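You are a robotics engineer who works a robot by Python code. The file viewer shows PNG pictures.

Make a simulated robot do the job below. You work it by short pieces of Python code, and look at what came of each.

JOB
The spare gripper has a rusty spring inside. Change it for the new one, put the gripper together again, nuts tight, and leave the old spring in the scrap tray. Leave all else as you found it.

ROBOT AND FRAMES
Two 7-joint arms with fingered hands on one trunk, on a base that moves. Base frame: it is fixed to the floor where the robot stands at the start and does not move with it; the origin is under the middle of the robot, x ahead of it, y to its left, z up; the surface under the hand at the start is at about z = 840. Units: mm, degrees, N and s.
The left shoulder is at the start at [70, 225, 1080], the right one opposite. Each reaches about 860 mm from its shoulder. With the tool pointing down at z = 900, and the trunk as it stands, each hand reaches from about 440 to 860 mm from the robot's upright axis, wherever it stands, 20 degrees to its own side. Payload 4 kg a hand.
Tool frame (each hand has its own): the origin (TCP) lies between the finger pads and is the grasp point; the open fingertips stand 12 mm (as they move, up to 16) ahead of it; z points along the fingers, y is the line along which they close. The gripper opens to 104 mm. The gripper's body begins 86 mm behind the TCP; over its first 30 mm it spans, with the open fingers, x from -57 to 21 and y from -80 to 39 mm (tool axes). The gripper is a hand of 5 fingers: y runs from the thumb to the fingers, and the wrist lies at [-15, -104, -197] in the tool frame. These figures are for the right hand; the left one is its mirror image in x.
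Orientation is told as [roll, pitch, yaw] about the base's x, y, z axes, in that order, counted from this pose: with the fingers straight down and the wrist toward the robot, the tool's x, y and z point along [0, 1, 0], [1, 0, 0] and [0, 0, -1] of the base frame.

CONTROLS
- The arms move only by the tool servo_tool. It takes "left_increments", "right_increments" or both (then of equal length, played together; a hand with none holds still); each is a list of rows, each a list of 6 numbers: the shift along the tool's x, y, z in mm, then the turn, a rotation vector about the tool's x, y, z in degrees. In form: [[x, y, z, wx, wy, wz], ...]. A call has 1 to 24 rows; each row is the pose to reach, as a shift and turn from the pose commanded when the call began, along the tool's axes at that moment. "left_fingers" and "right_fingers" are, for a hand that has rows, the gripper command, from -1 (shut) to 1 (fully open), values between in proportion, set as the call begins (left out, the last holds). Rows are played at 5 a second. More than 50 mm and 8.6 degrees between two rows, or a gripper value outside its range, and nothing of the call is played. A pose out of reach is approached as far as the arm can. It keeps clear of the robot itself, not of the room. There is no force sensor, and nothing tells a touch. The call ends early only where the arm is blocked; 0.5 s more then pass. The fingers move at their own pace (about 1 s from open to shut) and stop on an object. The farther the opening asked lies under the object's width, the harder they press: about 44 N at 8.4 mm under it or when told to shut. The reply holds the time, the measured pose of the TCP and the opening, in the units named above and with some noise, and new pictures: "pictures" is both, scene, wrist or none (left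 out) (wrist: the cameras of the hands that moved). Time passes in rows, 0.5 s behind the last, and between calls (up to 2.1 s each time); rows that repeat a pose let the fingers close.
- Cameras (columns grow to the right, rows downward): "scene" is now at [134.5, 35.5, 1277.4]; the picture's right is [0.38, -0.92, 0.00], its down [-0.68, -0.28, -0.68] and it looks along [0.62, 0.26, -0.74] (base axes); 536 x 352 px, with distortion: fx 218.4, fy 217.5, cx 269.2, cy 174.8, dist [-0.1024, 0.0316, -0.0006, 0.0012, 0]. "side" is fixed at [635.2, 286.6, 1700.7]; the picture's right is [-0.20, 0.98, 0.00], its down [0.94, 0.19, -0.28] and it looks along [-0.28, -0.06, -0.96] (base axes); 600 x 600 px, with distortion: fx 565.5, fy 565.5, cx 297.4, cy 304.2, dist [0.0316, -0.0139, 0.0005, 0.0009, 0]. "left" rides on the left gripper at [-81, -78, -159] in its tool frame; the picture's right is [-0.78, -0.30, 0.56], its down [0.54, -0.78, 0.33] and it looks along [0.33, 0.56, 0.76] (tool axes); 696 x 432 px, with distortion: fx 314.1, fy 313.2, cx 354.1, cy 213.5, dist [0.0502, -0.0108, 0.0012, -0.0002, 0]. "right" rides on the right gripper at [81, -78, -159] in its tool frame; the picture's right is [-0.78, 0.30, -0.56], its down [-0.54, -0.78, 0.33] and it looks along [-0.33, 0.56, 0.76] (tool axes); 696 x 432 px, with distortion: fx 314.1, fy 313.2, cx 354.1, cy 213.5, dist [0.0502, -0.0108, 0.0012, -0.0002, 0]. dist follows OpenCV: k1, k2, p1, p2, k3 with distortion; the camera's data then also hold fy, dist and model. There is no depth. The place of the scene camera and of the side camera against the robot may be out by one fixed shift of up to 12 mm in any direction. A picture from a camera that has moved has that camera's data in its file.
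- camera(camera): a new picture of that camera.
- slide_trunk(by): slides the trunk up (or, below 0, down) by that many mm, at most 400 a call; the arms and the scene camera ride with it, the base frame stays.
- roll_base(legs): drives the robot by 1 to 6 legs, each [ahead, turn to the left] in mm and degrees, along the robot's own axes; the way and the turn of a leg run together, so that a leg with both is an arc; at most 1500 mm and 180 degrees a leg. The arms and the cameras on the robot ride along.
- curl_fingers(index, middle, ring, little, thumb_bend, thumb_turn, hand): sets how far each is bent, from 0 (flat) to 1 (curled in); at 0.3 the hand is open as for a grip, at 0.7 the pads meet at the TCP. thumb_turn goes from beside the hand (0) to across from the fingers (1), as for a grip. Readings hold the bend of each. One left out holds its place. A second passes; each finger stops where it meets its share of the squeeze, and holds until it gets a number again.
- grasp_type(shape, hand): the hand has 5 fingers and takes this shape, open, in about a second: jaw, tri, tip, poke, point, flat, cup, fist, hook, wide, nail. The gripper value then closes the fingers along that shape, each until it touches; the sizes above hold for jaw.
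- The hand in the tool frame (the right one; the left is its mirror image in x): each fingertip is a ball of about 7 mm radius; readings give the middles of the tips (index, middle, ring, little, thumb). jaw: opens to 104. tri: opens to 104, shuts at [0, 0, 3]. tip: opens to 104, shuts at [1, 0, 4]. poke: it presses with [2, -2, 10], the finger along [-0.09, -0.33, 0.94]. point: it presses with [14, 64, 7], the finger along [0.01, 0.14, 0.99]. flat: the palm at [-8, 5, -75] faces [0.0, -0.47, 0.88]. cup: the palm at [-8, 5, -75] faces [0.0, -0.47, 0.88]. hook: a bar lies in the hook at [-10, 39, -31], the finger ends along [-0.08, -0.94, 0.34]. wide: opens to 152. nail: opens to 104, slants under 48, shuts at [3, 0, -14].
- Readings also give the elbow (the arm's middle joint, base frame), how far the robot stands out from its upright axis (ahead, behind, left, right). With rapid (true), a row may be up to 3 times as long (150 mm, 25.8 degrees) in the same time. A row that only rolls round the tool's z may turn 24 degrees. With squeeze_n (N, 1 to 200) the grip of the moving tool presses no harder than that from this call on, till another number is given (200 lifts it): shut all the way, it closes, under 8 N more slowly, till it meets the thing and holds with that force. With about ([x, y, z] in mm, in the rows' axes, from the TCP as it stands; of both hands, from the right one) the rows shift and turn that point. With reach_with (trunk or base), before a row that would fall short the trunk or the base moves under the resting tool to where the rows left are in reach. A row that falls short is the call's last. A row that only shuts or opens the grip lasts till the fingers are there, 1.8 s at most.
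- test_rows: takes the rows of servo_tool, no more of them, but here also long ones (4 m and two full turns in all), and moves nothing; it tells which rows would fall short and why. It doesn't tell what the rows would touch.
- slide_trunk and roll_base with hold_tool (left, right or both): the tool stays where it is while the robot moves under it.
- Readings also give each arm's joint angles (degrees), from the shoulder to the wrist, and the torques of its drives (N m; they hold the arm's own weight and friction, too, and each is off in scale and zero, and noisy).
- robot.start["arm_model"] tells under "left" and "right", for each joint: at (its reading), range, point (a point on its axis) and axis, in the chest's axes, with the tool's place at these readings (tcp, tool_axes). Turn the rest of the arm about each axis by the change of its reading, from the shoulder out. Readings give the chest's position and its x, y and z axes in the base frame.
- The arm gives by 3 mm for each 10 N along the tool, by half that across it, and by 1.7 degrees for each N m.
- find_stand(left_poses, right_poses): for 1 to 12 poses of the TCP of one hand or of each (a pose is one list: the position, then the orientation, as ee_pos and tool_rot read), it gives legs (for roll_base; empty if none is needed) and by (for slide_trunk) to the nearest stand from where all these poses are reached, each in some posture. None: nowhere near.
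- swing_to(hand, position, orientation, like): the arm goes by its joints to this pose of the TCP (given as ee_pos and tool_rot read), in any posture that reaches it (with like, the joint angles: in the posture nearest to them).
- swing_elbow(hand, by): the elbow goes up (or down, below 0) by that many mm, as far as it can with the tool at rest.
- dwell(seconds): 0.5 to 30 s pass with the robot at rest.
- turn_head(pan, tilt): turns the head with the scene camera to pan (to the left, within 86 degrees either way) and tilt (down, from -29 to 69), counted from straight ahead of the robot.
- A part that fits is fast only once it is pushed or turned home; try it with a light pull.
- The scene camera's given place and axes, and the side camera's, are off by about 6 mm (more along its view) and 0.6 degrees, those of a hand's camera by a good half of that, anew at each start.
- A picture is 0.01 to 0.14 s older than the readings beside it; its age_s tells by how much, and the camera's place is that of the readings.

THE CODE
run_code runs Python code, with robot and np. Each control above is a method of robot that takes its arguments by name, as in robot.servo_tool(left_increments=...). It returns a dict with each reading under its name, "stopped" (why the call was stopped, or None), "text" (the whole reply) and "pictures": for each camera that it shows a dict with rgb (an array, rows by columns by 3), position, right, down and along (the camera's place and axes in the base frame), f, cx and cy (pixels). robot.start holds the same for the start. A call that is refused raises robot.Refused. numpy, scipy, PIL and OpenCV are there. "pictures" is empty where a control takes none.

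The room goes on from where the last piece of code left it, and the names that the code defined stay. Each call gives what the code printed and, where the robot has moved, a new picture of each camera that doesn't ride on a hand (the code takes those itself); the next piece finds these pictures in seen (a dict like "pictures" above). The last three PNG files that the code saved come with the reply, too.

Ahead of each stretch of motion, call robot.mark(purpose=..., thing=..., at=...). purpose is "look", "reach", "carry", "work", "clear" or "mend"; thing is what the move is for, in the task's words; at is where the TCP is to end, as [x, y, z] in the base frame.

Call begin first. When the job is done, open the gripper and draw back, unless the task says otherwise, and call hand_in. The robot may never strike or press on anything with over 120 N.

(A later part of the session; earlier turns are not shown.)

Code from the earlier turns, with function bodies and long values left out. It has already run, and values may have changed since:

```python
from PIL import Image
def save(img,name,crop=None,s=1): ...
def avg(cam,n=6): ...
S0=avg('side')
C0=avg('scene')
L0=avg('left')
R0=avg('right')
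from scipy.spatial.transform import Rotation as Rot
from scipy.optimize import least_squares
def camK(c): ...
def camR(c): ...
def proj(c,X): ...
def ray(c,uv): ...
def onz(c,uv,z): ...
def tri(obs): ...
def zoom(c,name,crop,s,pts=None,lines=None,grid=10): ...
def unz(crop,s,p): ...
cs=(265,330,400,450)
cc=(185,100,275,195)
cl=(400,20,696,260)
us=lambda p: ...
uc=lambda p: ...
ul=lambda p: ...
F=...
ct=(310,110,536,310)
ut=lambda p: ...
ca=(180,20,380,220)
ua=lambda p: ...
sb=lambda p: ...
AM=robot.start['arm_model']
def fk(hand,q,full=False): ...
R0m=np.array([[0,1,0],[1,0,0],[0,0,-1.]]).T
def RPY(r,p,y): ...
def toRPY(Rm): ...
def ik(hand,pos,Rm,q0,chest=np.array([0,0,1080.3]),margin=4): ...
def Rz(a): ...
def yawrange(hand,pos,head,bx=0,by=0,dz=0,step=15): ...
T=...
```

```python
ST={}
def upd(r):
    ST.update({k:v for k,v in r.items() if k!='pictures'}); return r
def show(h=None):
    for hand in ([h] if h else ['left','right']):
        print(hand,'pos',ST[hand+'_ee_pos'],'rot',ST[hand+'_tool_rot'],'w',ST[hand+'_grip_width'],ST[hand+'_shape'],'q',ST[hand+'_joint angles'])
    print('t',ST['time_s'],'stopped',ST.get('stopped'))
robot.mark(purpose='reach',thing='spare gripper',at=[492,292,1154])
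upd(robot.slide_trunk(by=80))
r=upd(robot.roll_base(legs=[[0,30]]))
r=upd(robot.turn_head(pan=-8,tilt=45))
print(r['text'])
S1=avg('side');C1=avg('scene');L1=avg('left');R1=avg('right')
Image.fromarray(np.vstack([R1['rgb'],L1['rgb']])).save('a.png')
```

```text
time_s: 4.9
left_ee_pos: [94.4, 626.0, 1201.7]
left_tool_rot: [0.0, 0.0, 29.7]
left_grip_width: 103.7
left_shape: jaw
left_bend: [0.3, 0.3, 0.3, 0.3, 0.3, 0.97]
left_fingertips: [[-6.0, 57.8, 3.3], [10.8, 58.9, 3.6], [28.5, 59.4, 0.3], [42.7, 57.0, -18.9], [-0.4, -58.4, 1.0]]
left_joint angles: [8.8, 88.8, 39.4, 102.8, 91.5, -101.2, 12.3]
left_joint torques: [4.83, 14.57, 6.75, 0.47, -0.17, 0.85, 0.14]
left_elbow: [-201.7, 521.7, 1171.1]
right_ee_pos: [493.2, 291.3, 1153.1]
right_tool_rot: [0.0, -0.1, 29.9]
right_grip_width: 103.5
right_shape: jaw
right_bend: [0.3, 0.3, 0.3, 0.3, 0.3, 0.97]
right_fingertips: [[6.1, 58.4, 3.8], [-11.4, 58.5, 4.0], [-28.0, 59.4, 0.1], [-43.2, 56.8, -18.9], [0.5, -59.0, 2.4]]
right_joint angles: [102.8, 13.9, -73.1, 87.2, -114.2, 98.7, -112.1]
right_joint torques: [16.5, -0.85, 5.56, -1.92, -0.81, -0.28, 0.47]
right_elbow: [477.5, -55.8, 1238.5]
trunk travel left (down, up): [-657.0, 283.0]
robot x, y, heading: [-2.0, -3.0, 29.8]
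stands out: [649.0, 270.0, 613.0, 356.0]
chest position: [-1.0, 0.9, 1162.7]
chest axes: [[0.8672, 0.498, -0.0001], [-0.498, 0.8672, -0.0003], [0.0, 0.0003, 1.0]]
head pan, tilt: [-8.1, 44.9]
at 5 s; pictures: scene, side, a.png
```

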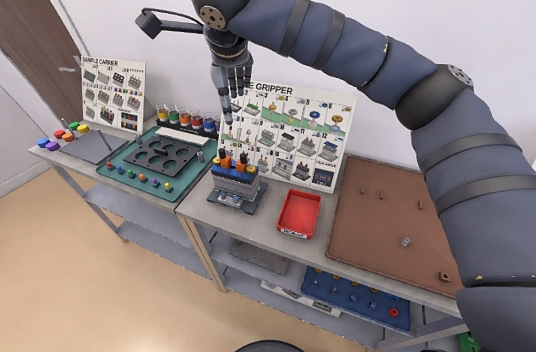

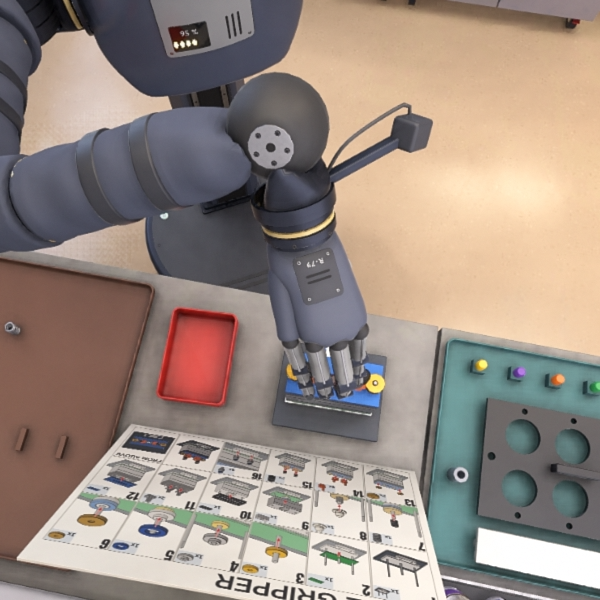

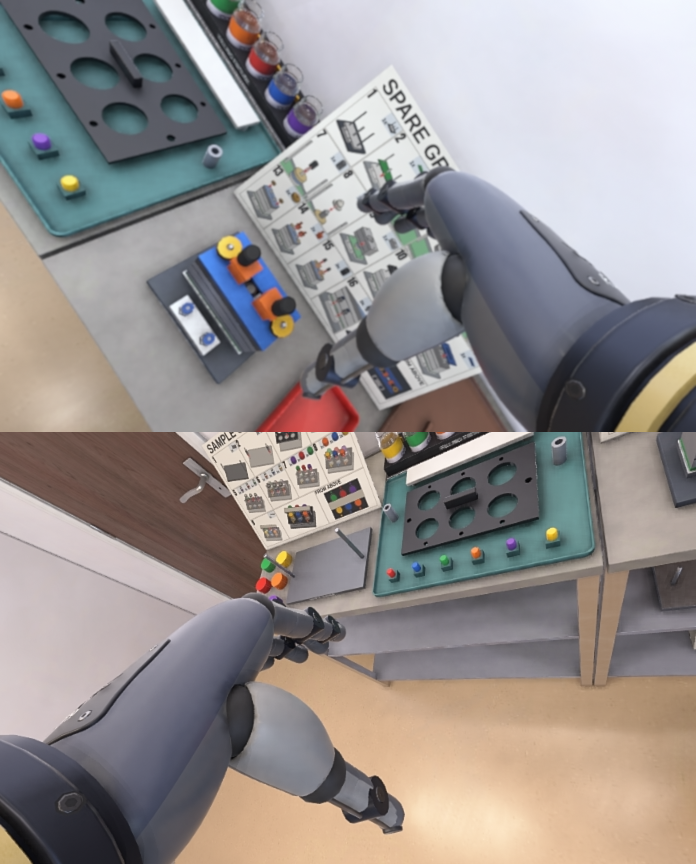

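```python
from scipy.spatial.transform import Slerp
def meas(hand,n=1):
    ps=[];rs=[]
    if n==1: return np.array(ST[hand+'_ee_pos'],float),RPY(*ST[hand+'_tool_rot'])
    for i in range(n):
        r=robot.camera(camera='scene')
        ps.append(r[hand+'_ee_pos']);rs.append(RPY(*r[hand+'_tool_rot']))
    return np.mean(ps,0),Rot.from_matrix(np.array(rs)).mean().as_matrix()
r=robot.camera(camera='scene'); print(r.keys()); print(r['text'][:600])
def plan(p0,Q0,wps,v=30,w=7,ease=True):
    # wps: list of (pos,R[,v]); returns list of poses, one for each row
    out=[];p=p0;Q=Q0
    for k,wp in enumerate(wps):
        p1=np.array(wp[0],float);Q1=wp[1] if wp[1] is not None else Q
        vv=wp[2] if len(wp)>2 else v
        rv=Rot.from_matrix(Q.T@Q1).as_rotvec();ang=np.degrees(np.linalg.norm(rv))
        n=int(max(1,np.ceil(np.linalg.norm(p1-p)/vv-1e-6),np.ceil(ang/w-1e-6)))
        for i in range(1,n+1):
            s=i/n
            out.append((p+(p1-p)*s,Q@Rot.from_rotvec(rv*s).as_matrix()))
        p,Q=p1,Q1
    return out
def torows(p0,Q0,poses):
    return [[float(x) for x in np.r_[Q0.T@(p-p0),np.degrees(Rot.from_matrix(Q0.T@Q).as_rotvec())]] for p,Q in poses]
CMD={}
def play(hand,poses,p0,Q0,grip=None,sq=None,**kw):
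    r=None
    while poses:
        ch,poses=poses[:24],poses[24:]
        a={hand+'_increments':torows(p0,Q0,ch)}
        if grip is not None: a[hand+'_fingers']=float(grip); grip=None
        if sq is not None: a['squeeze_n']=sq
        r=upd(robot.servo_tool(**a,**kw))
        p0,Q0=ch[-1]; CMD[hand]=(p0,Q0)
        if r['stopped']: print('STOPPED',r['stopped']); break
    return r
def go(hand,wps,grip=None,sq=None,v=30,w=7,base='meas',test=False,**kw):
    p0,Q0=meas(hand) if base=='meas' else CMD[hand]
    poses=plan(p0,Q0,wps,v,w)
    if test:
        r=robot.test_rows(**{hand+'_increments':torows(p0,Q0,poses[:24])}); print(len(poses),r['text']); return r
    return play(hand,poses,p0,Q0,grip,sq,**kw)
def gw(w): return 2*w/104-1
r=upd(robot.grasp_type(shape='tri',hand='right')); print(r['right_fingertips'],r['right_bend'],r['right_grip_width'])
go('right',[((509,290,1065),RPY(0,0,2))],test=True)
```

```text
dict_keys(['stopped', 'text', 'taken', 'pictures'])
taken
[[8.6, 57.5, 3.3], [-8.5, 59.1, 4.4], [-25.0, -6.6, -53.6], [-37.0, -8.7, -55.1], [0.5, -59.0, 2.4]] [0.31, 0.3, 0.93, 0.92, 0.3, 0.97] 102.2
4 every row is in reach
right fingertips at the last pose, as now bent (base frame): [[566.0, 300.0, 1062.0], [568.0, 283.0, 1061.0], [502.0, 265.0, 1118.0], [501.0, 253.0, 1122.0], [449.0, 288.0, 1063.0]]
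at 6 s; pictures: scene, side
```

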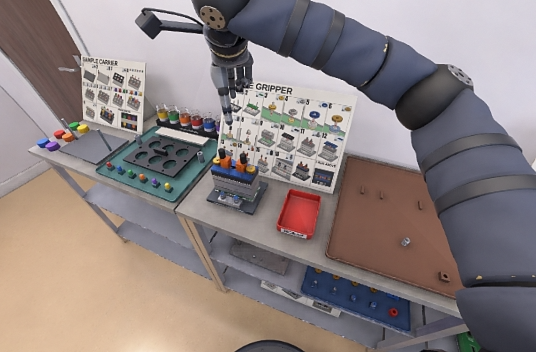

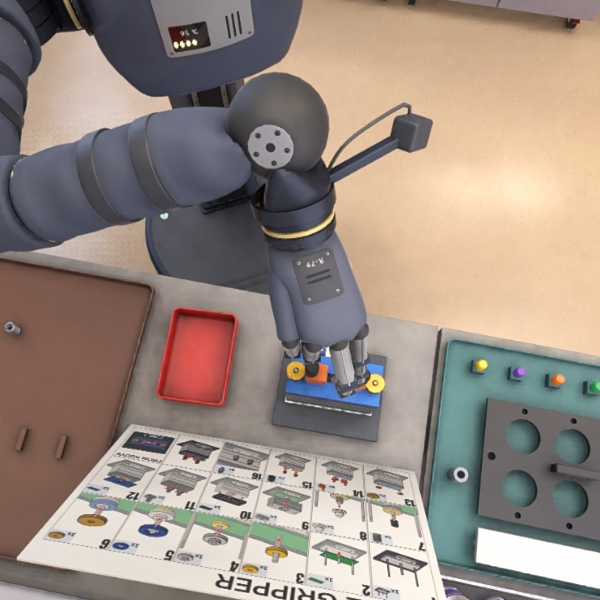

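```python
def avg(cam,n=6):
    ps=[robot.camera(camera=cam)['pictures'][cam] for i in range(n)]
    d=dict(ps[-1]); d['rgb']=np.clip(np.mean([p['rgb'].astype(np.float32) for p in ps],0)+.5,0,255).astype(np.uint8)
    d['position']=np.mean([p['position'] for p in ps],0); d['psd']=np.std([p['position'] for p in ps],0)
    Rm=Rot.from_matrix(np.array([camR(p) for p in ps])).mean().as_matrix()
    d['right'],d['down'],d['along']=Rm; d['cam']=cam
    return d
robot.mark(purpose='reach',thing='right orange finger',at=[509,290,966])
go('right',[((509,290,1055),RPY(0,0,2))],grip=gw(56)); show('right'); print(ST['right_fingertips'])
R2=avg('right',8); print(R2['position'],R2['psd'])
save(R2['rgb'],'a.png',None,2)
```

```text
right pos [506.6, 289.4, 1055.8] rot [0.2, 0.2, 2.0] w 52.9 tri q [102.6, 10.0, -89.7, 85.8, -114.3, 101.0, -80.6]
t 7.1 stopped None
[[7.8, 33.9, 4.0], [-8.6, 33.6, 4.2], [-25.1, -7.2, -56.5], [-36.4, -8.4, -62.1], [-0.1, -32.9, 2.6]]
[ 425.9  366.8 1216.5] [0. 0. 0.]
at 7 s; pictures: scene, side, a.png
```

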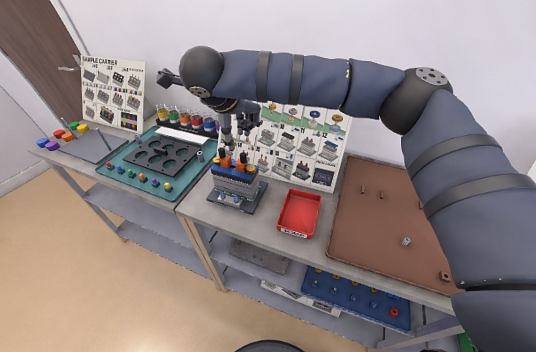

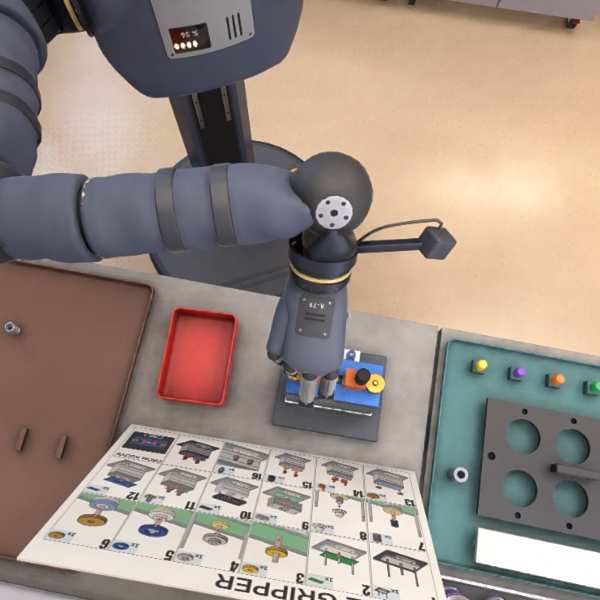

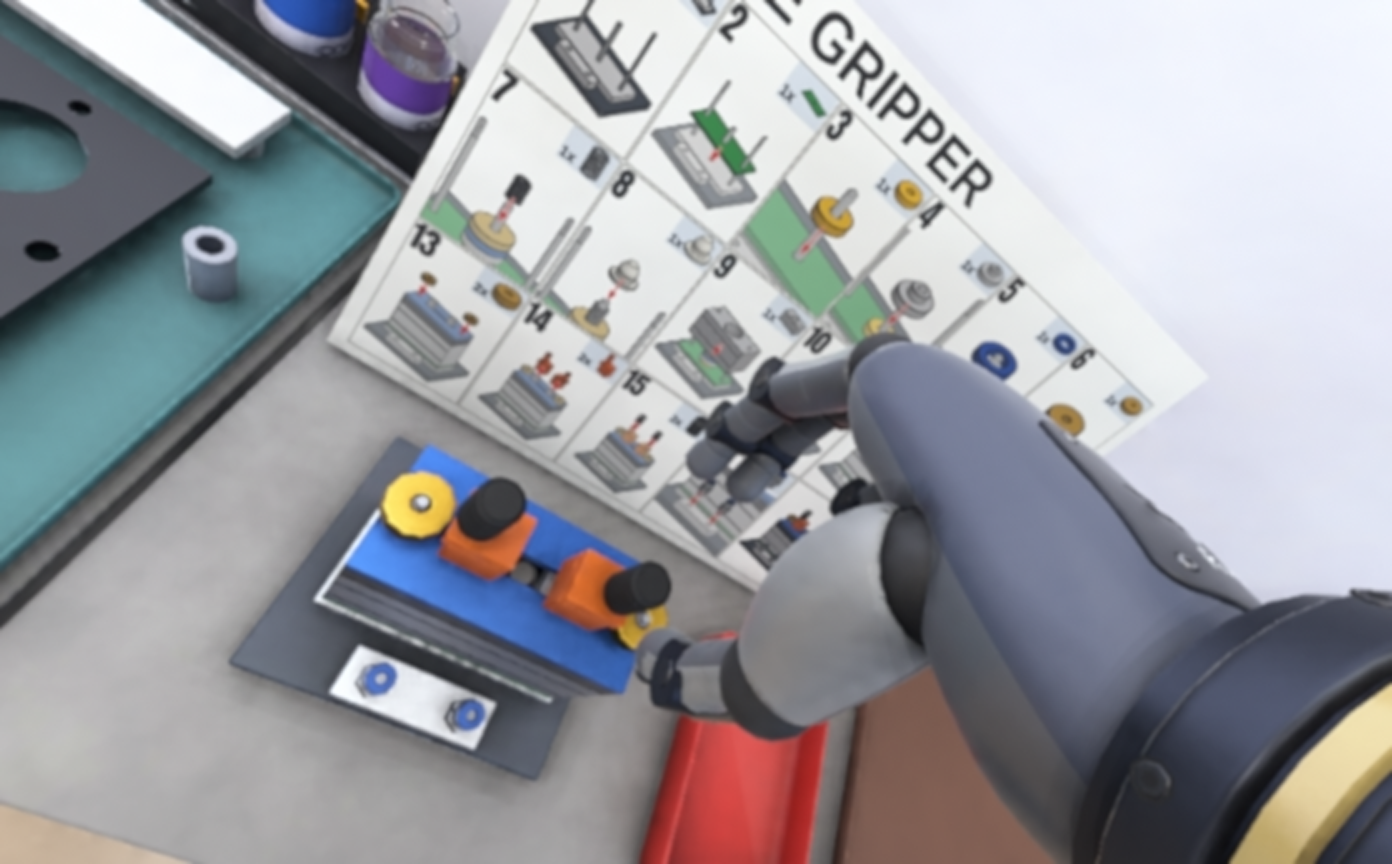

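```python
zoom(R2,'a.png',(105,205,355,400),6)
zoom(R1,'b.png',(140,220,320,390),7)
zoom(L0,'c.png',(460,40,696,250),6)
```

```text
at 7 s; pictures: a.png, b.png, c.png
```

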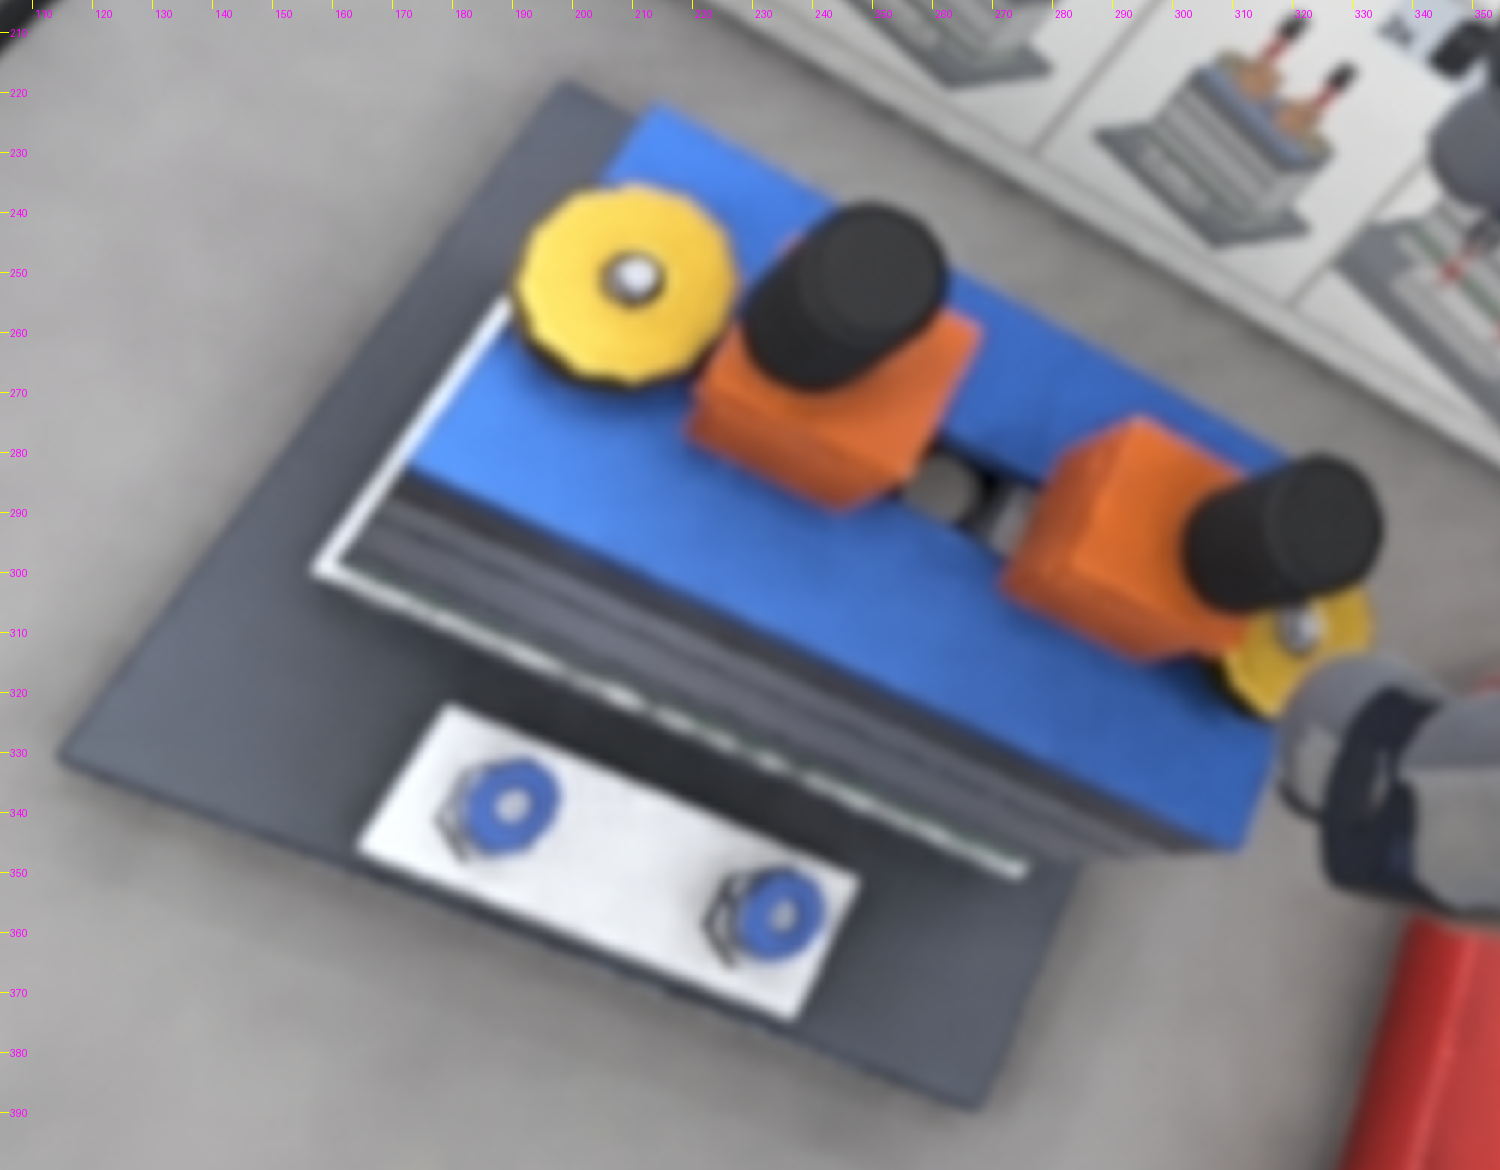

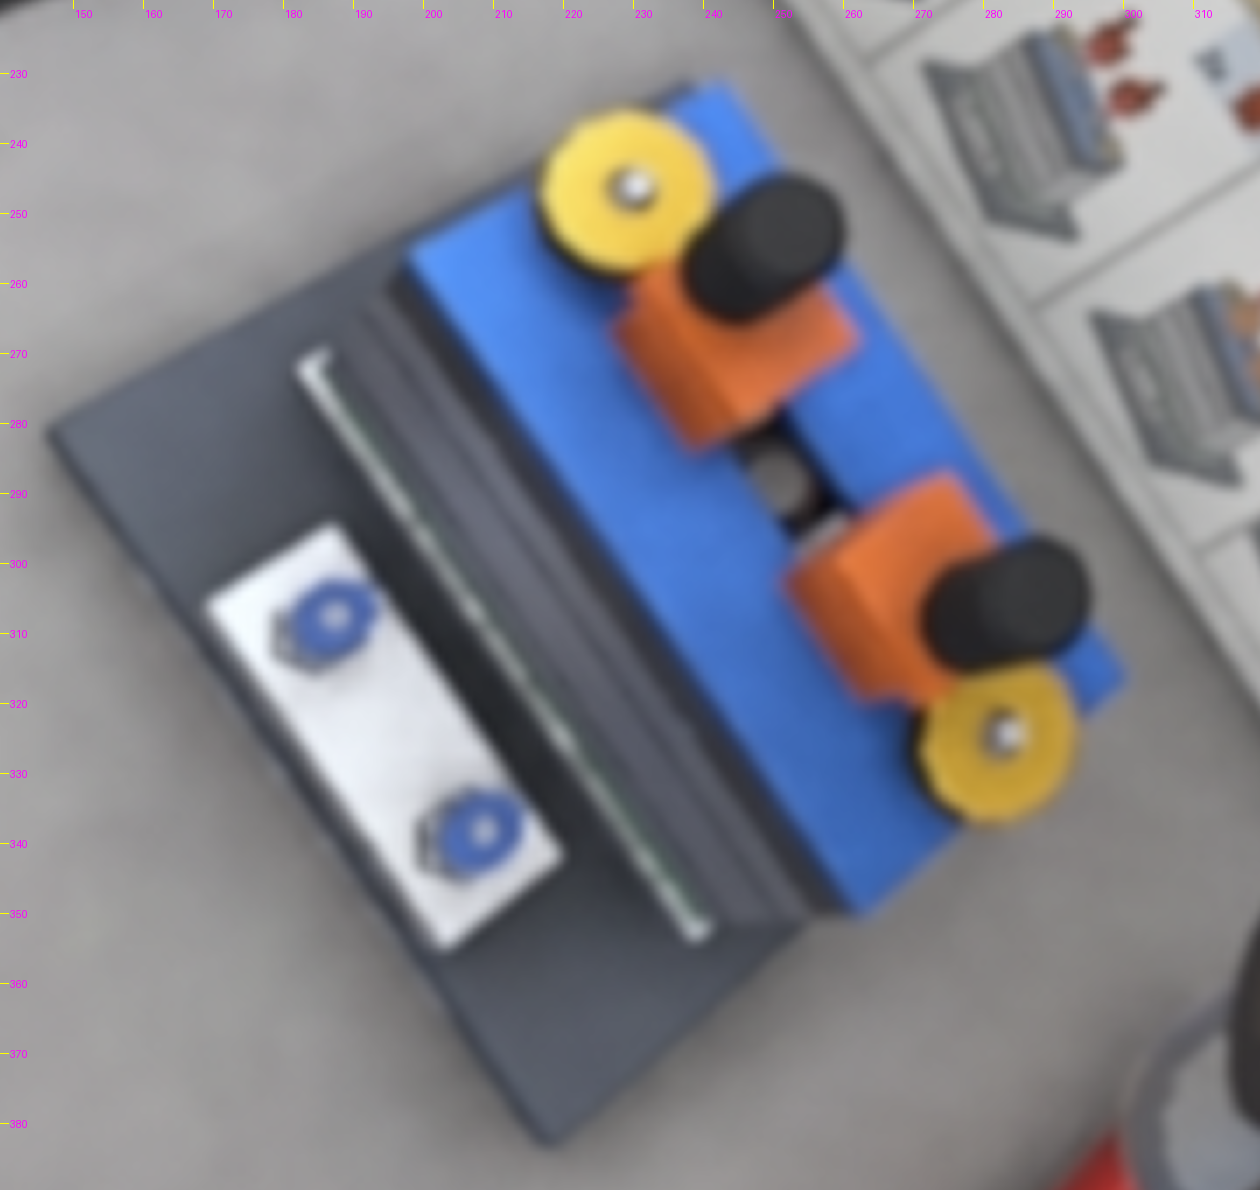

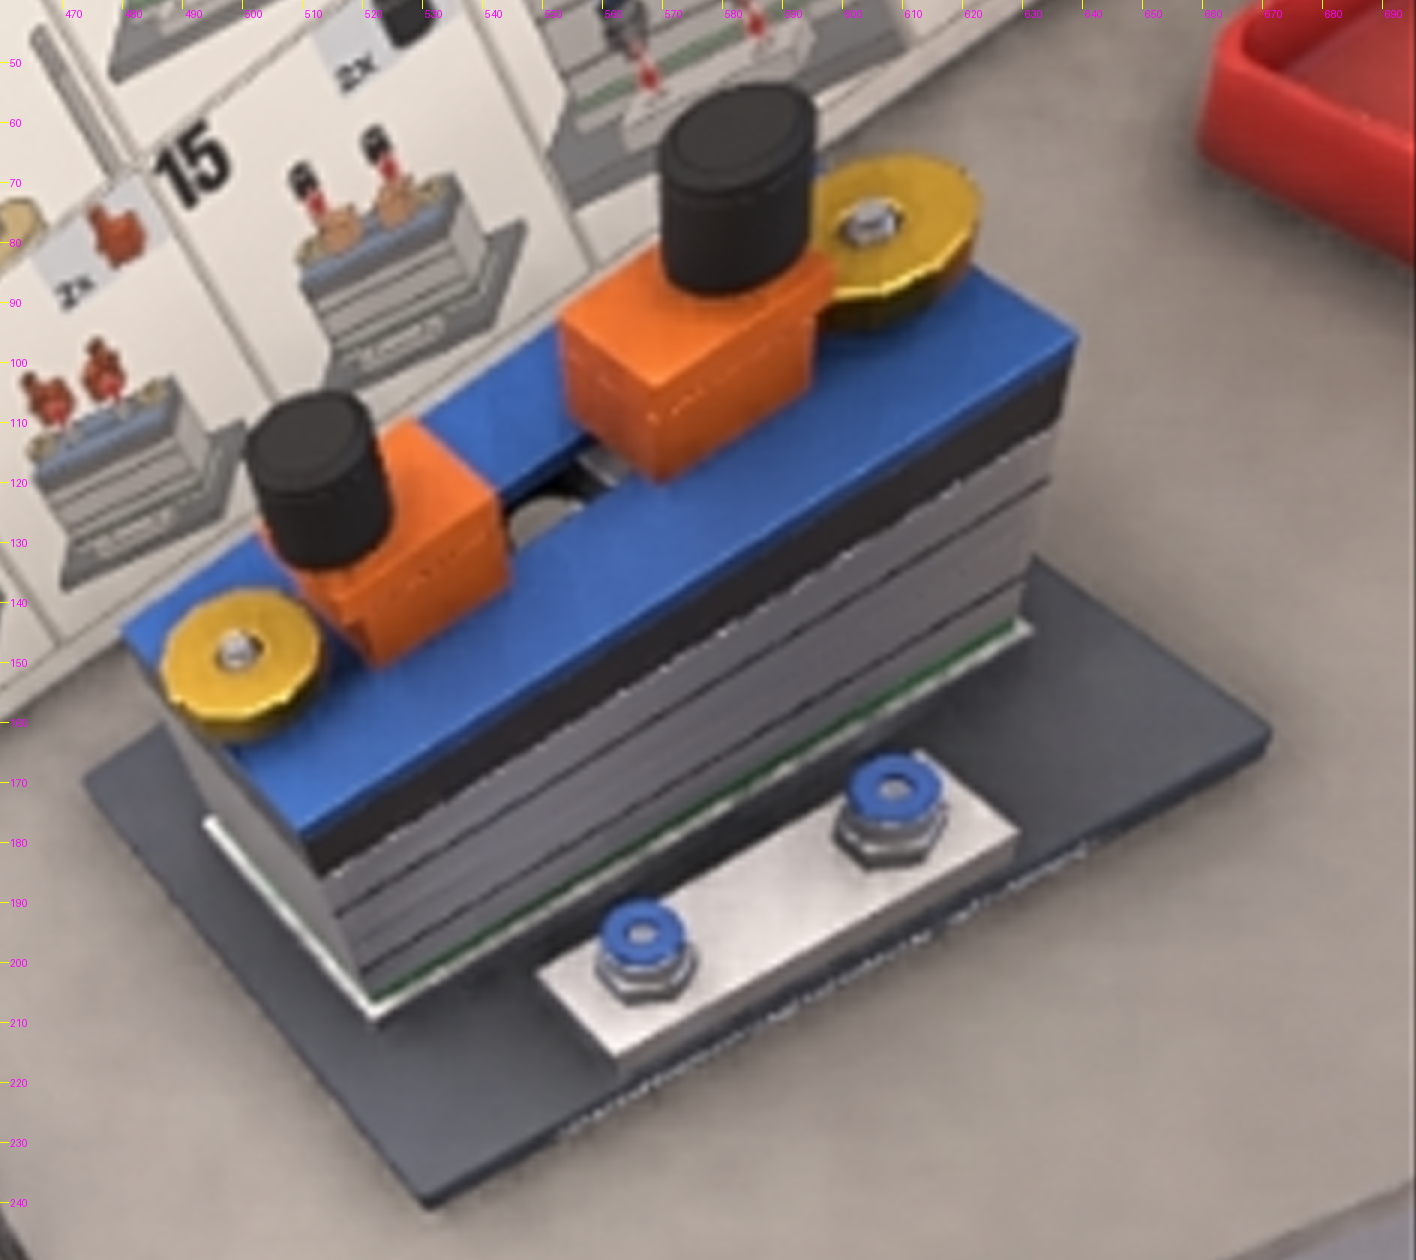

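```python
for c,n in [(S0,'side'),(C0,'scene'),(L0,'left'),(R0,'right')]: c['cam']=n
V=dict(S0=S0,C0=C0,C1=C1,L0=L0,L1=L1,R0=R0,R1=R1,R2=R2)
OBS=[]  # (view,feature,uv,sigma)
def add(view,crop,s,d,sig=0.5):
    for k,p in d.items(): OBS.append((view,k,unz(crop,s,p),sig))
add('S0',cs,10,dict(studL=(1104,530),studR=(311,402),capL=(986,442),capR=(472,362),blueFL=(1185,360),blueFR=(270,210),blueBL=(1140,772),blueBR=(200,617),baseFL=(1220,265),baseFR=(208,108),baseBL=(1122,1114),baseBR=(68,942),fitL=(864,243),fitR=(566,197),whiteFL=(958,212),whiteFR=(480,138),orR_inF=(632,350),orR_inB=(608,518),orL_inF=(820,380),orL_inB=(795,548),pedBL=(1063,860),pedBR=(196,718)),0.4)
add('C0',cc,12,dict(blueFL=(155,408),blueFR=(680,548),blueBR=(778,375),baseFL=(112,822),baseFR=(708,1008),baseBR=(925,635),fitL=(312,735),fitR=(487,783),whiteFL=(250,812),whiteFR=(522,900)),0.6)
add('R2',(105,205,355,400),6,dict(studL=(636,275),studR=(1302,627),capL=(872,275),capR=(1323,524),blueFL=(403,462),blueFR=(1243,850),blueBL=(658,98),baseFL=(55,755),baseFR=(980,1106),baseBL=(565,76),fitL=(513,805),fitR=(782,915),whiteFL=(356,847),whiteFR=(795,1020),whiteBL=(450,702),whiteBR=(862,880),orR_inF=(1072,560),orR_inB=(1140,413),orL_inB=(983,327),pedFL=(310,572),pedFR=(1022,879),orR_inFb=(998,583),orL_inFb=(840,512),orL_outFb=(683,433)))
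add('R1',(140,220,320,390),7,dict(studL=(636,186),studR=(1007,734),capL=(792,228),capR=(1040,592),blueFL=(407,256),blueFR=(862,917),blueBL=(722,76),blueBR=(1131,678),baseFL=(45,428),baseFR=(548,1148),fitL=(334,617),fitR=(484,831),whiteFL=(204,603),whiteFR=(442,953),whiteBL=(333,521),whiteBR=(565,856),orR_inB=(948,468),orL_inB=(863,340),pedFL=(296,366),pedFR=(695,943),orR_inFb=(781,582),orL_inFb=(697,455),orL_outFb=(610,328)))
add('L0',(460,40,696,250),6,dict(studL=(236,646),studR=(872,216),capL=(308,440),capR=(738,135),blueFL=(301,832),blueFR=(1078,335),blueBL=(121,630),baseFL=(426,1198),baseFR=(1273,731),baseBL=(82,778),fitL=(642,934),fitR=(895,789),whiteFL=(617,1057),whiteFR=(1019,831),whiteBL=(535,972),whiteBR=(921,749),orR_inF=(655,386),orR_inB=(557,313),orL_inF=(499,493),orL_inB=(411,416),pedFL=(373,1020),pedFR=(1035,628),pedBL=(203,821),orR_inFb=(662,482),orR_outFb=(812,385),orL_inFb=(510,580),orL_outFb=(378,670)),0.4)
MNT={k:np.zeros(6) for k in ['side','scene','left','right']}
def cal(c,m=None,e=None):
    m=MNT[c['cam']] if m is None else m
    if e is not None: m=m+e
    Rm=camR(c); d=dict(c)
    d['position']=c['position']+Rm.T@m[:3]
    Rn=(Rm.T@Rot.from_rotvec(np.radians(m[3:])).as_matrix()).T
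    d['right'],d['down'],d['along']=Rn
    return d
PRI=dict(side=[7,7,8,.45,.45,.45],scene=[7,7,8,.45,.45,.45],left=[2,2,2.8,.25,.25,.25],right=[2,2,2.8,.25,.25,.25])
LEVEL=[['blueFL','blueFR','blueBL','blueBR'],['baseFL','baseFR','baseBL','baseBR'],['studL','studR'],['whiteFL','whiteFR','whiteBL','whiteBR'],['pedFL','pedFR','pedBL','pedBR'],['fitL','fitR']]
from scipy.sparse import lil_matrix
def BA(extra=None,verbose=True):
    global PT,VE
    cnt={}
    for v,k,uv,s in OBS: cnt.setdefault(k,[]).append((v,uv))
    lv={k for g in LEVEL for k in g}
    names=[k for k in cnt if len(cnt[k])>=2]
    X0=np.array([tri([(cal(V[v]),uv) for v,uv in cnt[k]])[0] for k in names])
    cams=list(MNT); views=list(V); ni={k:i for i,k in enumerate(names)}
    byv={v:[(ni[k],uv,s) for vv,k,uv,s in OBS if vv==v and k in ni] for v in views}
    byv={v:(np.array([o[0] for o in L]),np.array([o[1] for o in L]),np.array([o[2] for o in L])) for v,L in byv.items() if L}
    nc=6*len(cams);nv=6*len(views)
    def f(x,sep=False):
        M={c:x[6*i:6*i+6] for i,c in enumerate(cams)};E={v:x[nc+6*i:nc+6*i+6] for i,v in enumerate(views)};X=x[nc+nv:].reshape(-1,3)
        r=[];D={}
        for v,(ii,uv,s) in byv.items():
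            e=(proj(cal(V[v],M[V[v]['cam']],E[v]),X[ii])-uv); D[v]=e; r.append((e/s[:,None]).ravel())
        if sep: return D
        for c in cams: r.append(M[c]/np.array(PRI[c]))
        for v in views: r.append(E[v]/(np.array([.3,.3,.3,.06,.06,.06]) if V[v]['cam']!='side' else 1e-2))
        for g in LEVEL:
            z=np.array([X[ni[k],2] for k in g if k in ni])
            if len(z)>1: r.append((z-z.mean())/.2)
        if extra: r.append(extra(M,E,{k:X[i] for k,i in ni.items()}))
        return np.concatenate(r)
    x0=np.r_[np.concatenate([MNT[c] for c in cams]),np.zeros(nv),X0.ravel()]
    s=least_squares(f,x0,loss='soft_l1',f_scale=2,x_scale='jac',max_nfev=25)
    x=s.x
    for i,c in enumerate(cams): MNT[c]=x[6*i:6*i+6]
    VE={v:x[nc+6*i:nc+6*i+6] for i,v in enumerate(views)}
    PT={k:x[nc+nv:].reshape(-1,3)[i] for k,i in ni.items()}
    cov=np.linalg.pinv(s.jac.T@s.jac); sd=np.sqrt(np.diag(cov))
    if verbose:
        for i,c in enumerate(cams): print(c,MNT[c],'sd',sd[6*i:6*i+6])
        print({v:round(float(np.sqrt((e**2).mean())),2) for v,e in f(x,True).items()})
        i=ni['studL'];print('sd studL',sd[nc+nv+3*i:nc+nv+3*i+3])
BA()
for k,p in PT.items(): print(k,p)
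```

```text
Traceback (most recent call last):
  File "code11", line 59, in <module>
    BA()
    ~~^^
  File "code11", line 30, in BA
    X0=np.array([tri([(cal(V[v]),uv) for v,uv in cnt[k]])[0] for k in names])
                       ~~~^^^^^^
  File "code11", line 14, in cal
    m=MNT[c['cam']] if m is None else m
          ~^^^^^^^
KeyError: 'cam'
at 7 s; pictures: none, as the robot has not moved
```

```python
for k,c in V.items(): c['cam']={'S':'side','C':'scene','L':'left','R':'right'}[k[0]]
BA()
for k,p in PT.items(): print(k,p)
```

```text
side [-2.82  7.47 -1.89  0.42  0.1   0.08] sd [2.88 3.43 4.05 0.25 0.2  0.21]
scene [  7.1    0.49 -10.92  -0.2    0.22  -0.21] sd [4.09 4.3  4.87 0.38 0.37 0.33]
left [ 4.34 -1.86 -0.34 -0.07  0.58 -0.04] sd [1.73 1.69 1.9  0.19 0.2  0.18]
right [-1.65 -1.56 -2.77  0.26  0.16  0.19] sd [1.43 1.39 1.89 0.18 0.16 0.17]
{'S0': 0.18, 'C0': 0.45, 'L0': 0.16, 'R1': 0.3, 'R2': 0.26}
sd studL [1.31 1.3  3.04]
studL [507.36 362.75 962.64]
studR [510.79 257.65 962.65]
capL [ 507.35  342.71 1003.36]
capR [ 509.7   278.31 1003.2 ]
blueFL [478.84 371.53 945.69]
blueFR [483.56 246.43 945.75]
blueBL [535.32 373.81 945.76]
blueBR [539.5  248.52 945.78]
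baseFL [441.97 385.86 845.44]
baseFR [447.96 229.44 845.41]
baseBL [570.74 390.49 845.48]
baseBR [576.25 233.82 845.45]
fitL [456.9  330.41 880.07]
fitR [458.53 285.92 880.08]
whiteFL [445.23 344.21 860.63]
whiteFR [447.76 271.46 860.63]
orR_inF [498.61 297.71 975.45]
orR_inB [520.52 298.53 974.91]
orL_inF [497.59 322.26 975.12]
orL_inB [519.74 322.96 974.66]
pedBL [537.23 375.54 857.07]
whiteBL [467.66 345.06 860.63]
whiteBR [470.04 272.07 860.63]
pedFL [476.37 373.4  857.07]
pedFR [481.33 244.41 857.07]
orR_inFb [499.28 297.05 946.9 ]
orL_inFb [497.95 322.24 947.65]
orL_outFb [497.28 345.9  946.95]
at 7 s; pictures: none, as the robot has not moved
```

```python
MP={};MR={}
for h in ['left','right']:
    c=robot.start['pictures'][h]; Q=RPY(*robot.start[h+'_tool_rot']); p=np.array(robot.start[h+'_ee_pos'])
    MP[h]=Q.T@(c['position']-p); MR[h]=Q.T@camR(c).T
    print(h,MP[h],MR[h].T)
def tcp_of(c):
    h=c['cam'];Q=camR(c).T@MR[h].T; return c['position']-Q@MP[h],Q
p,Q=tcp_of(R2);print(p,toRPY(Q))
def circ(c,X,r):
    d=X-c['position'];d/=np.linalg.norm(d);a=np.cross(d,[0,0,1.]);a/=np.linalg.norm(a);b=np.cross(d,a)
    t=np.linspace(0,2*np.pi,40);return X+r*(np.outer(np.cos(t),a)+np.outer(np.sin(t),b))
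def hcirc(X,r,n=40):
    t=np.linspace(0,2*np.pi,n+1);return np.array(X)+r*np.c_[np.cos(t),np.sin(t),0*t]
tips=[p+Q@np.array(t) for t in ST['right_fingertips']]
c=cal(R2)
zoom(c,'a.png',(300,170,450,370),6,pts=tips,lines=[circ(c,t,7) for t in tips])
p,Q=tcp_of(L0);c=cal(L0);tips=[p+Q@np.array(t) for t in robot.start['left_fingertips']]
zoom(c,'b.png',(250,150,430,420),5,pts=tips,lines=[circ(c,t,7) for t in tips])
```

```text
left [ -80.2  -78.  -158.4] [[-0.78 -0.3   0.56]
 [ 0.54 -0.78  0.33]
 [ 0.33  0.56  0.76]]
right [  80.7  -78.2 -158.5] [[-0.78  0.3  -0.56]
 [-0.54 -0.78  0.33]
 [-0.33  0.56  0.76]]
[ 506.62  289.16 1057.72] [0.16 0.03 1.9 ]
at 7 s; pictures: a.png, b.png
```

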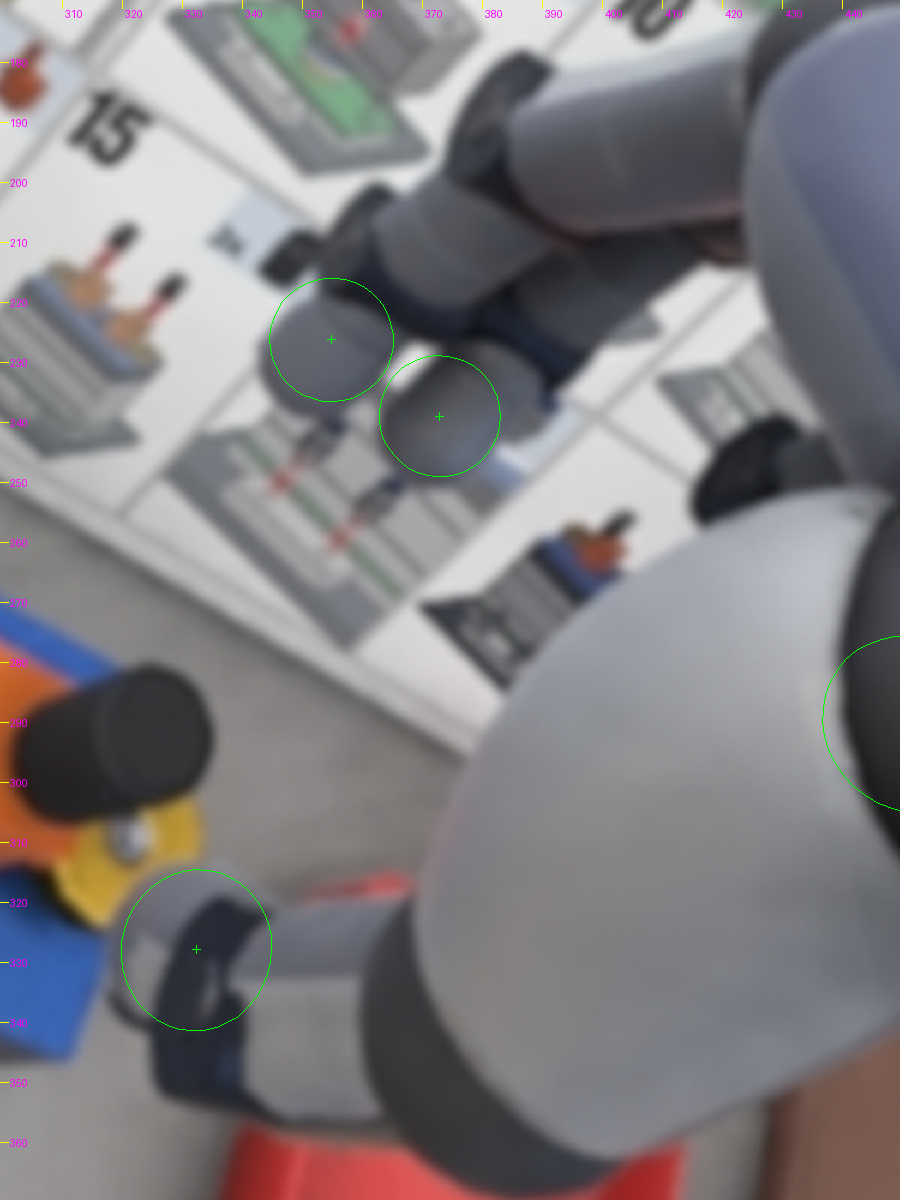

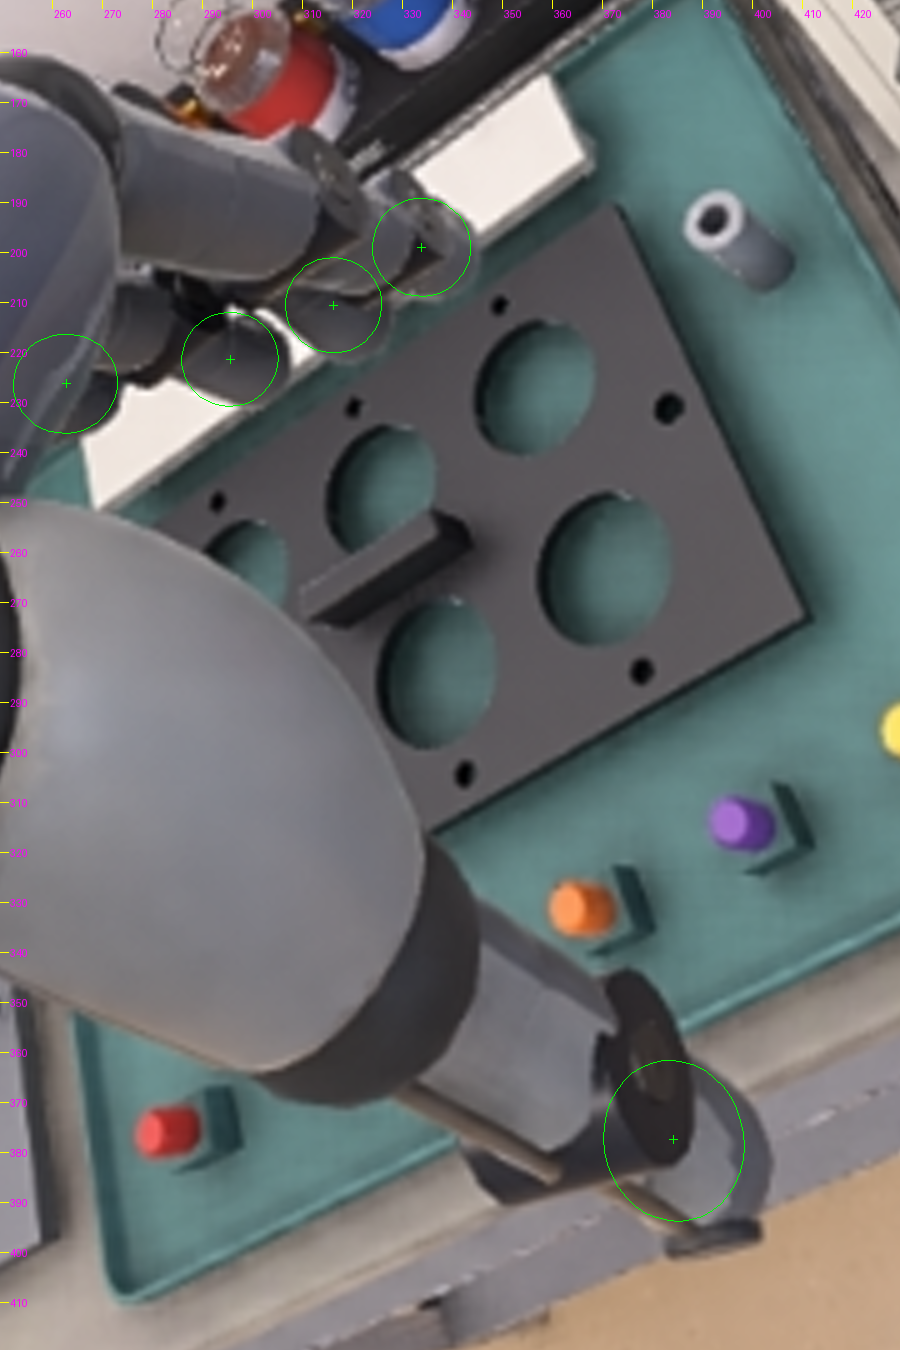

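```python
def meas(hand,n=1):
    c=robot.camera(camera=hand)['pictures'][hand]; c['cam']=hand
    return tcp_of(c)
def where(hand):
    p,Q=meas(hand); print(hand,'now',p,toRPY(Q),'w',ST[hand+'_grip_width'],'reading',ST[hand+'_ee_pos'],'t',ST['time_s'],ST['stopped']); return p,Q
YAW=2.0
go('right',[((510,286,1000),RPY(0,0,YAW),30)],grip=gw(46)); where('right')
R3=avg('right',8);V['R3']=R3
c=cal(R3)
zoom(c,'a.png',(140,170,440,420),5,pts=np.array(list(PT.values())))
```

```text
right now [510.48 285.71 999.42] [-0.47 -0.05  1.95] w 46.0 reading [510.9, 285.3, 997.7] t 8.0 None
at 8 s; pictures: scene, side, a.png
```

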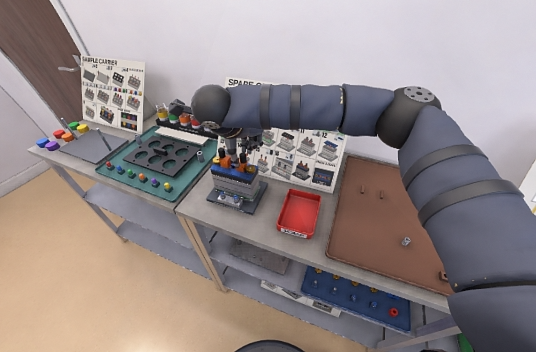

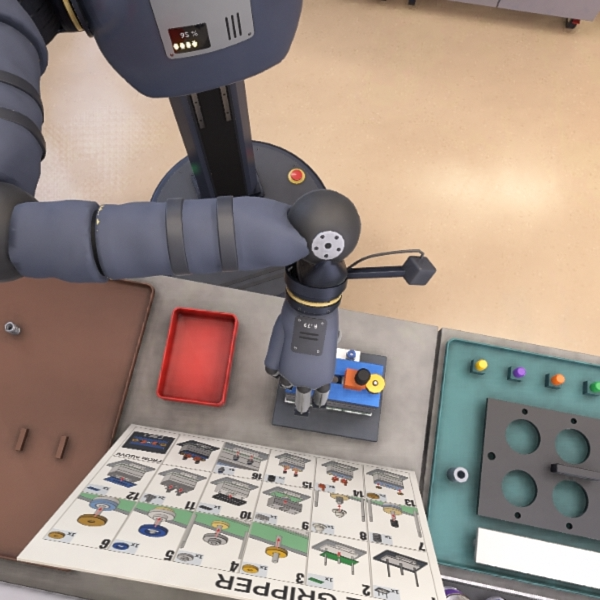

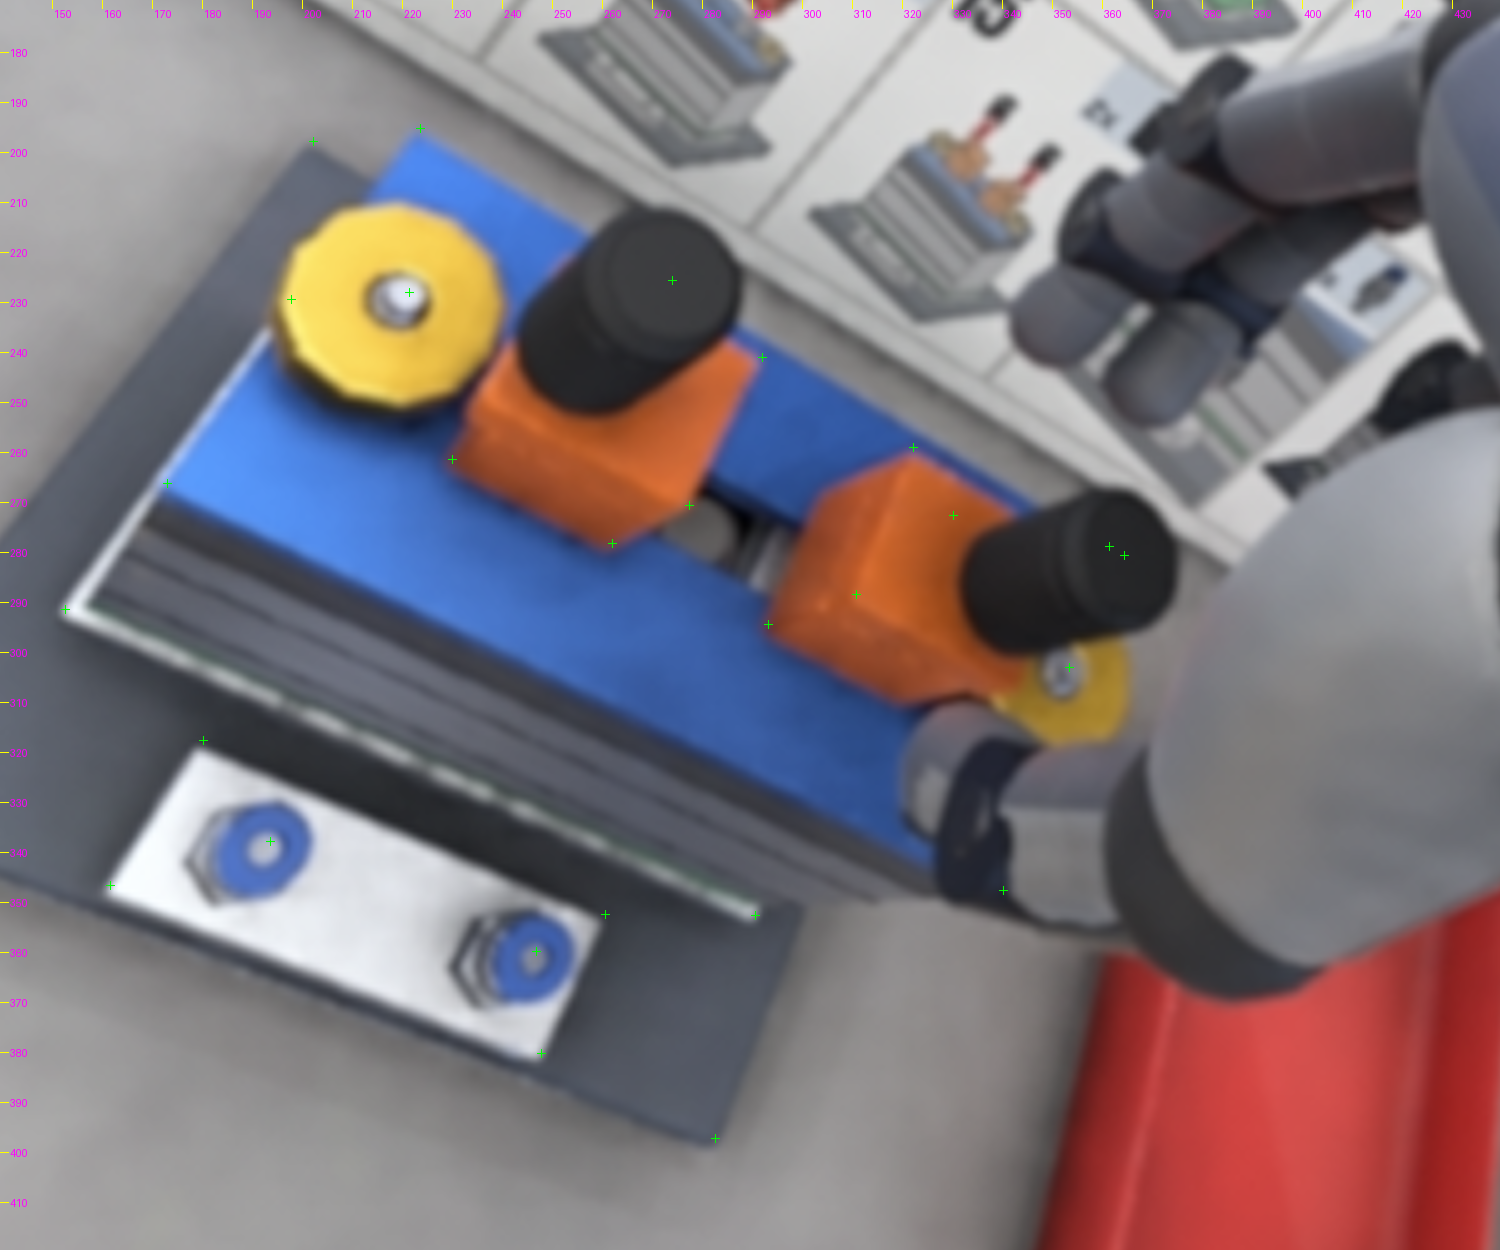

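```python
add('R3',(140,170,440,420),5,dict(studL=(404,295),studR=(1063,673),capL=(668,272),capR=(1122,558),blueFL=(158,488),blueBL=(418,128),baseFR=(711,1145),baseBL=(312,140),fitL=(264,849),fitR=(532,959),whiteFL=(103,892),whiteFR=(540,1062),whiteBL=(198,745),whiteBR=(604,921),orR_inF=(853,600),orR_inB=(912,451),orL_inB=(760,360),pedFL=(60,612),pedFR=(753,922),orR_inFb=(766,630),orL_inFb=(608,549),orL_outFb=(446,463)))
BA()
for k in ['studL','studR','capR','orR_inF','orR_inB','blueFL','baseFL']: print(k,PT[k])
```

```text
side [-2.41  8.71  0.31  0.54  0.15  0.09] sd [2.77 3.31 3.46 0.23 0.2  0.21]
scene [ 5.89 -0.69 -9.39 -0.16  0.18 -0.19] sd [3.94 4.12 4.63 0.37 0.37 0.33]
left [ 3.94 -2.22  0.19 -0.07  0.6  -0.03] sd [1.68 1.62 1.86 0.18 0.19 0.17]
right [-1.34 -1.94 -2.26  0.28  0.07  0.18] sd [1.39 1.36 1.8  0.16 0.14 0.17]
{'S0': 0.2, 'C0': 0.45, 'L0': 0.2, 'R1': 0.29, 'R2': 0.26, 'R3': 0.31}
sd studL [1.2  1.22 2.49]
studL [507.04 363.14 963.89]
studR [510.31 258.68 963.87]
capR [ 509.41  279.18 1004.38]
orR_inF [498.22 298.45 976.9 ]
orR_inB [520.07 299.27 976.38]
blueFL [478.48 371.93 947.41]
baseFL [441.76 386.19 847.95]
at 8 s; pictures: none, as the robot has not moved
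```

```python
def hold(hand,grip=None,sq=None,n=1):
    a={hand+'_increments':[[0]*6]*n}
    if grip is not None: a[hand+'_fingers']=float(grip)
    if sq is not None: a['squeeze_n']=sq
    return upd(robot.servo_tool(**a))
def tips(hand): print('tips',ST[hand+'_fingertips'],'w',ST[hand+'_grip_width'],'tq',ST[hand+'_joint torques'])
go('right',[((509.6,286.9,968),RPY(0,0,YAW),16)]); where('right'); tips('right')
R4=avg('right',6)
hold('right',-1,30); where('right'); tips('right')
R5=avg('right',6)
a=zoom(cal(R4),None,(240,180,420,380),4);b=zoom(cal(R5),None,(240,180,420,380),4)
Image.fromarray(np.hstack([a,b])).save('a.png')
```

```text
right now [510.99 285.91 965.79] [0.25 0.26 1.98] w 46.8 reading [511.2, 287.1, 964.4] t 8.9 None
tips [[8.1, 29.3, 3.9], [-7.7, 29.0, 2.9], [-25.1, -7.2, -55.5], [-36.4, -8.4, -62.1], [0.1, -31.8, 3.0]] w 46.8 tq [16.81, -0.44, 5.67, -1.87, -0.96, 0.14, 0.43]
right now [509.44 286.36 966.58] [0.11 0.26 1.86] w 15.5 reading [511.5, 288.4, 965.8] t 10.4 None
tips [[8.8, 12.2, 4.5], [-8.0, 25.7, 3.5], [-25.1, -7.2, -55.5], [-36.4, -8.4, -62.1], [0.2, -15.9, 3.8]] w 15.5 tq [14.16, -1.14, 3.88, -2.19, -0.39, 0.21, 0.38]
at 10 s; pictures: scene, side, a.png
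```

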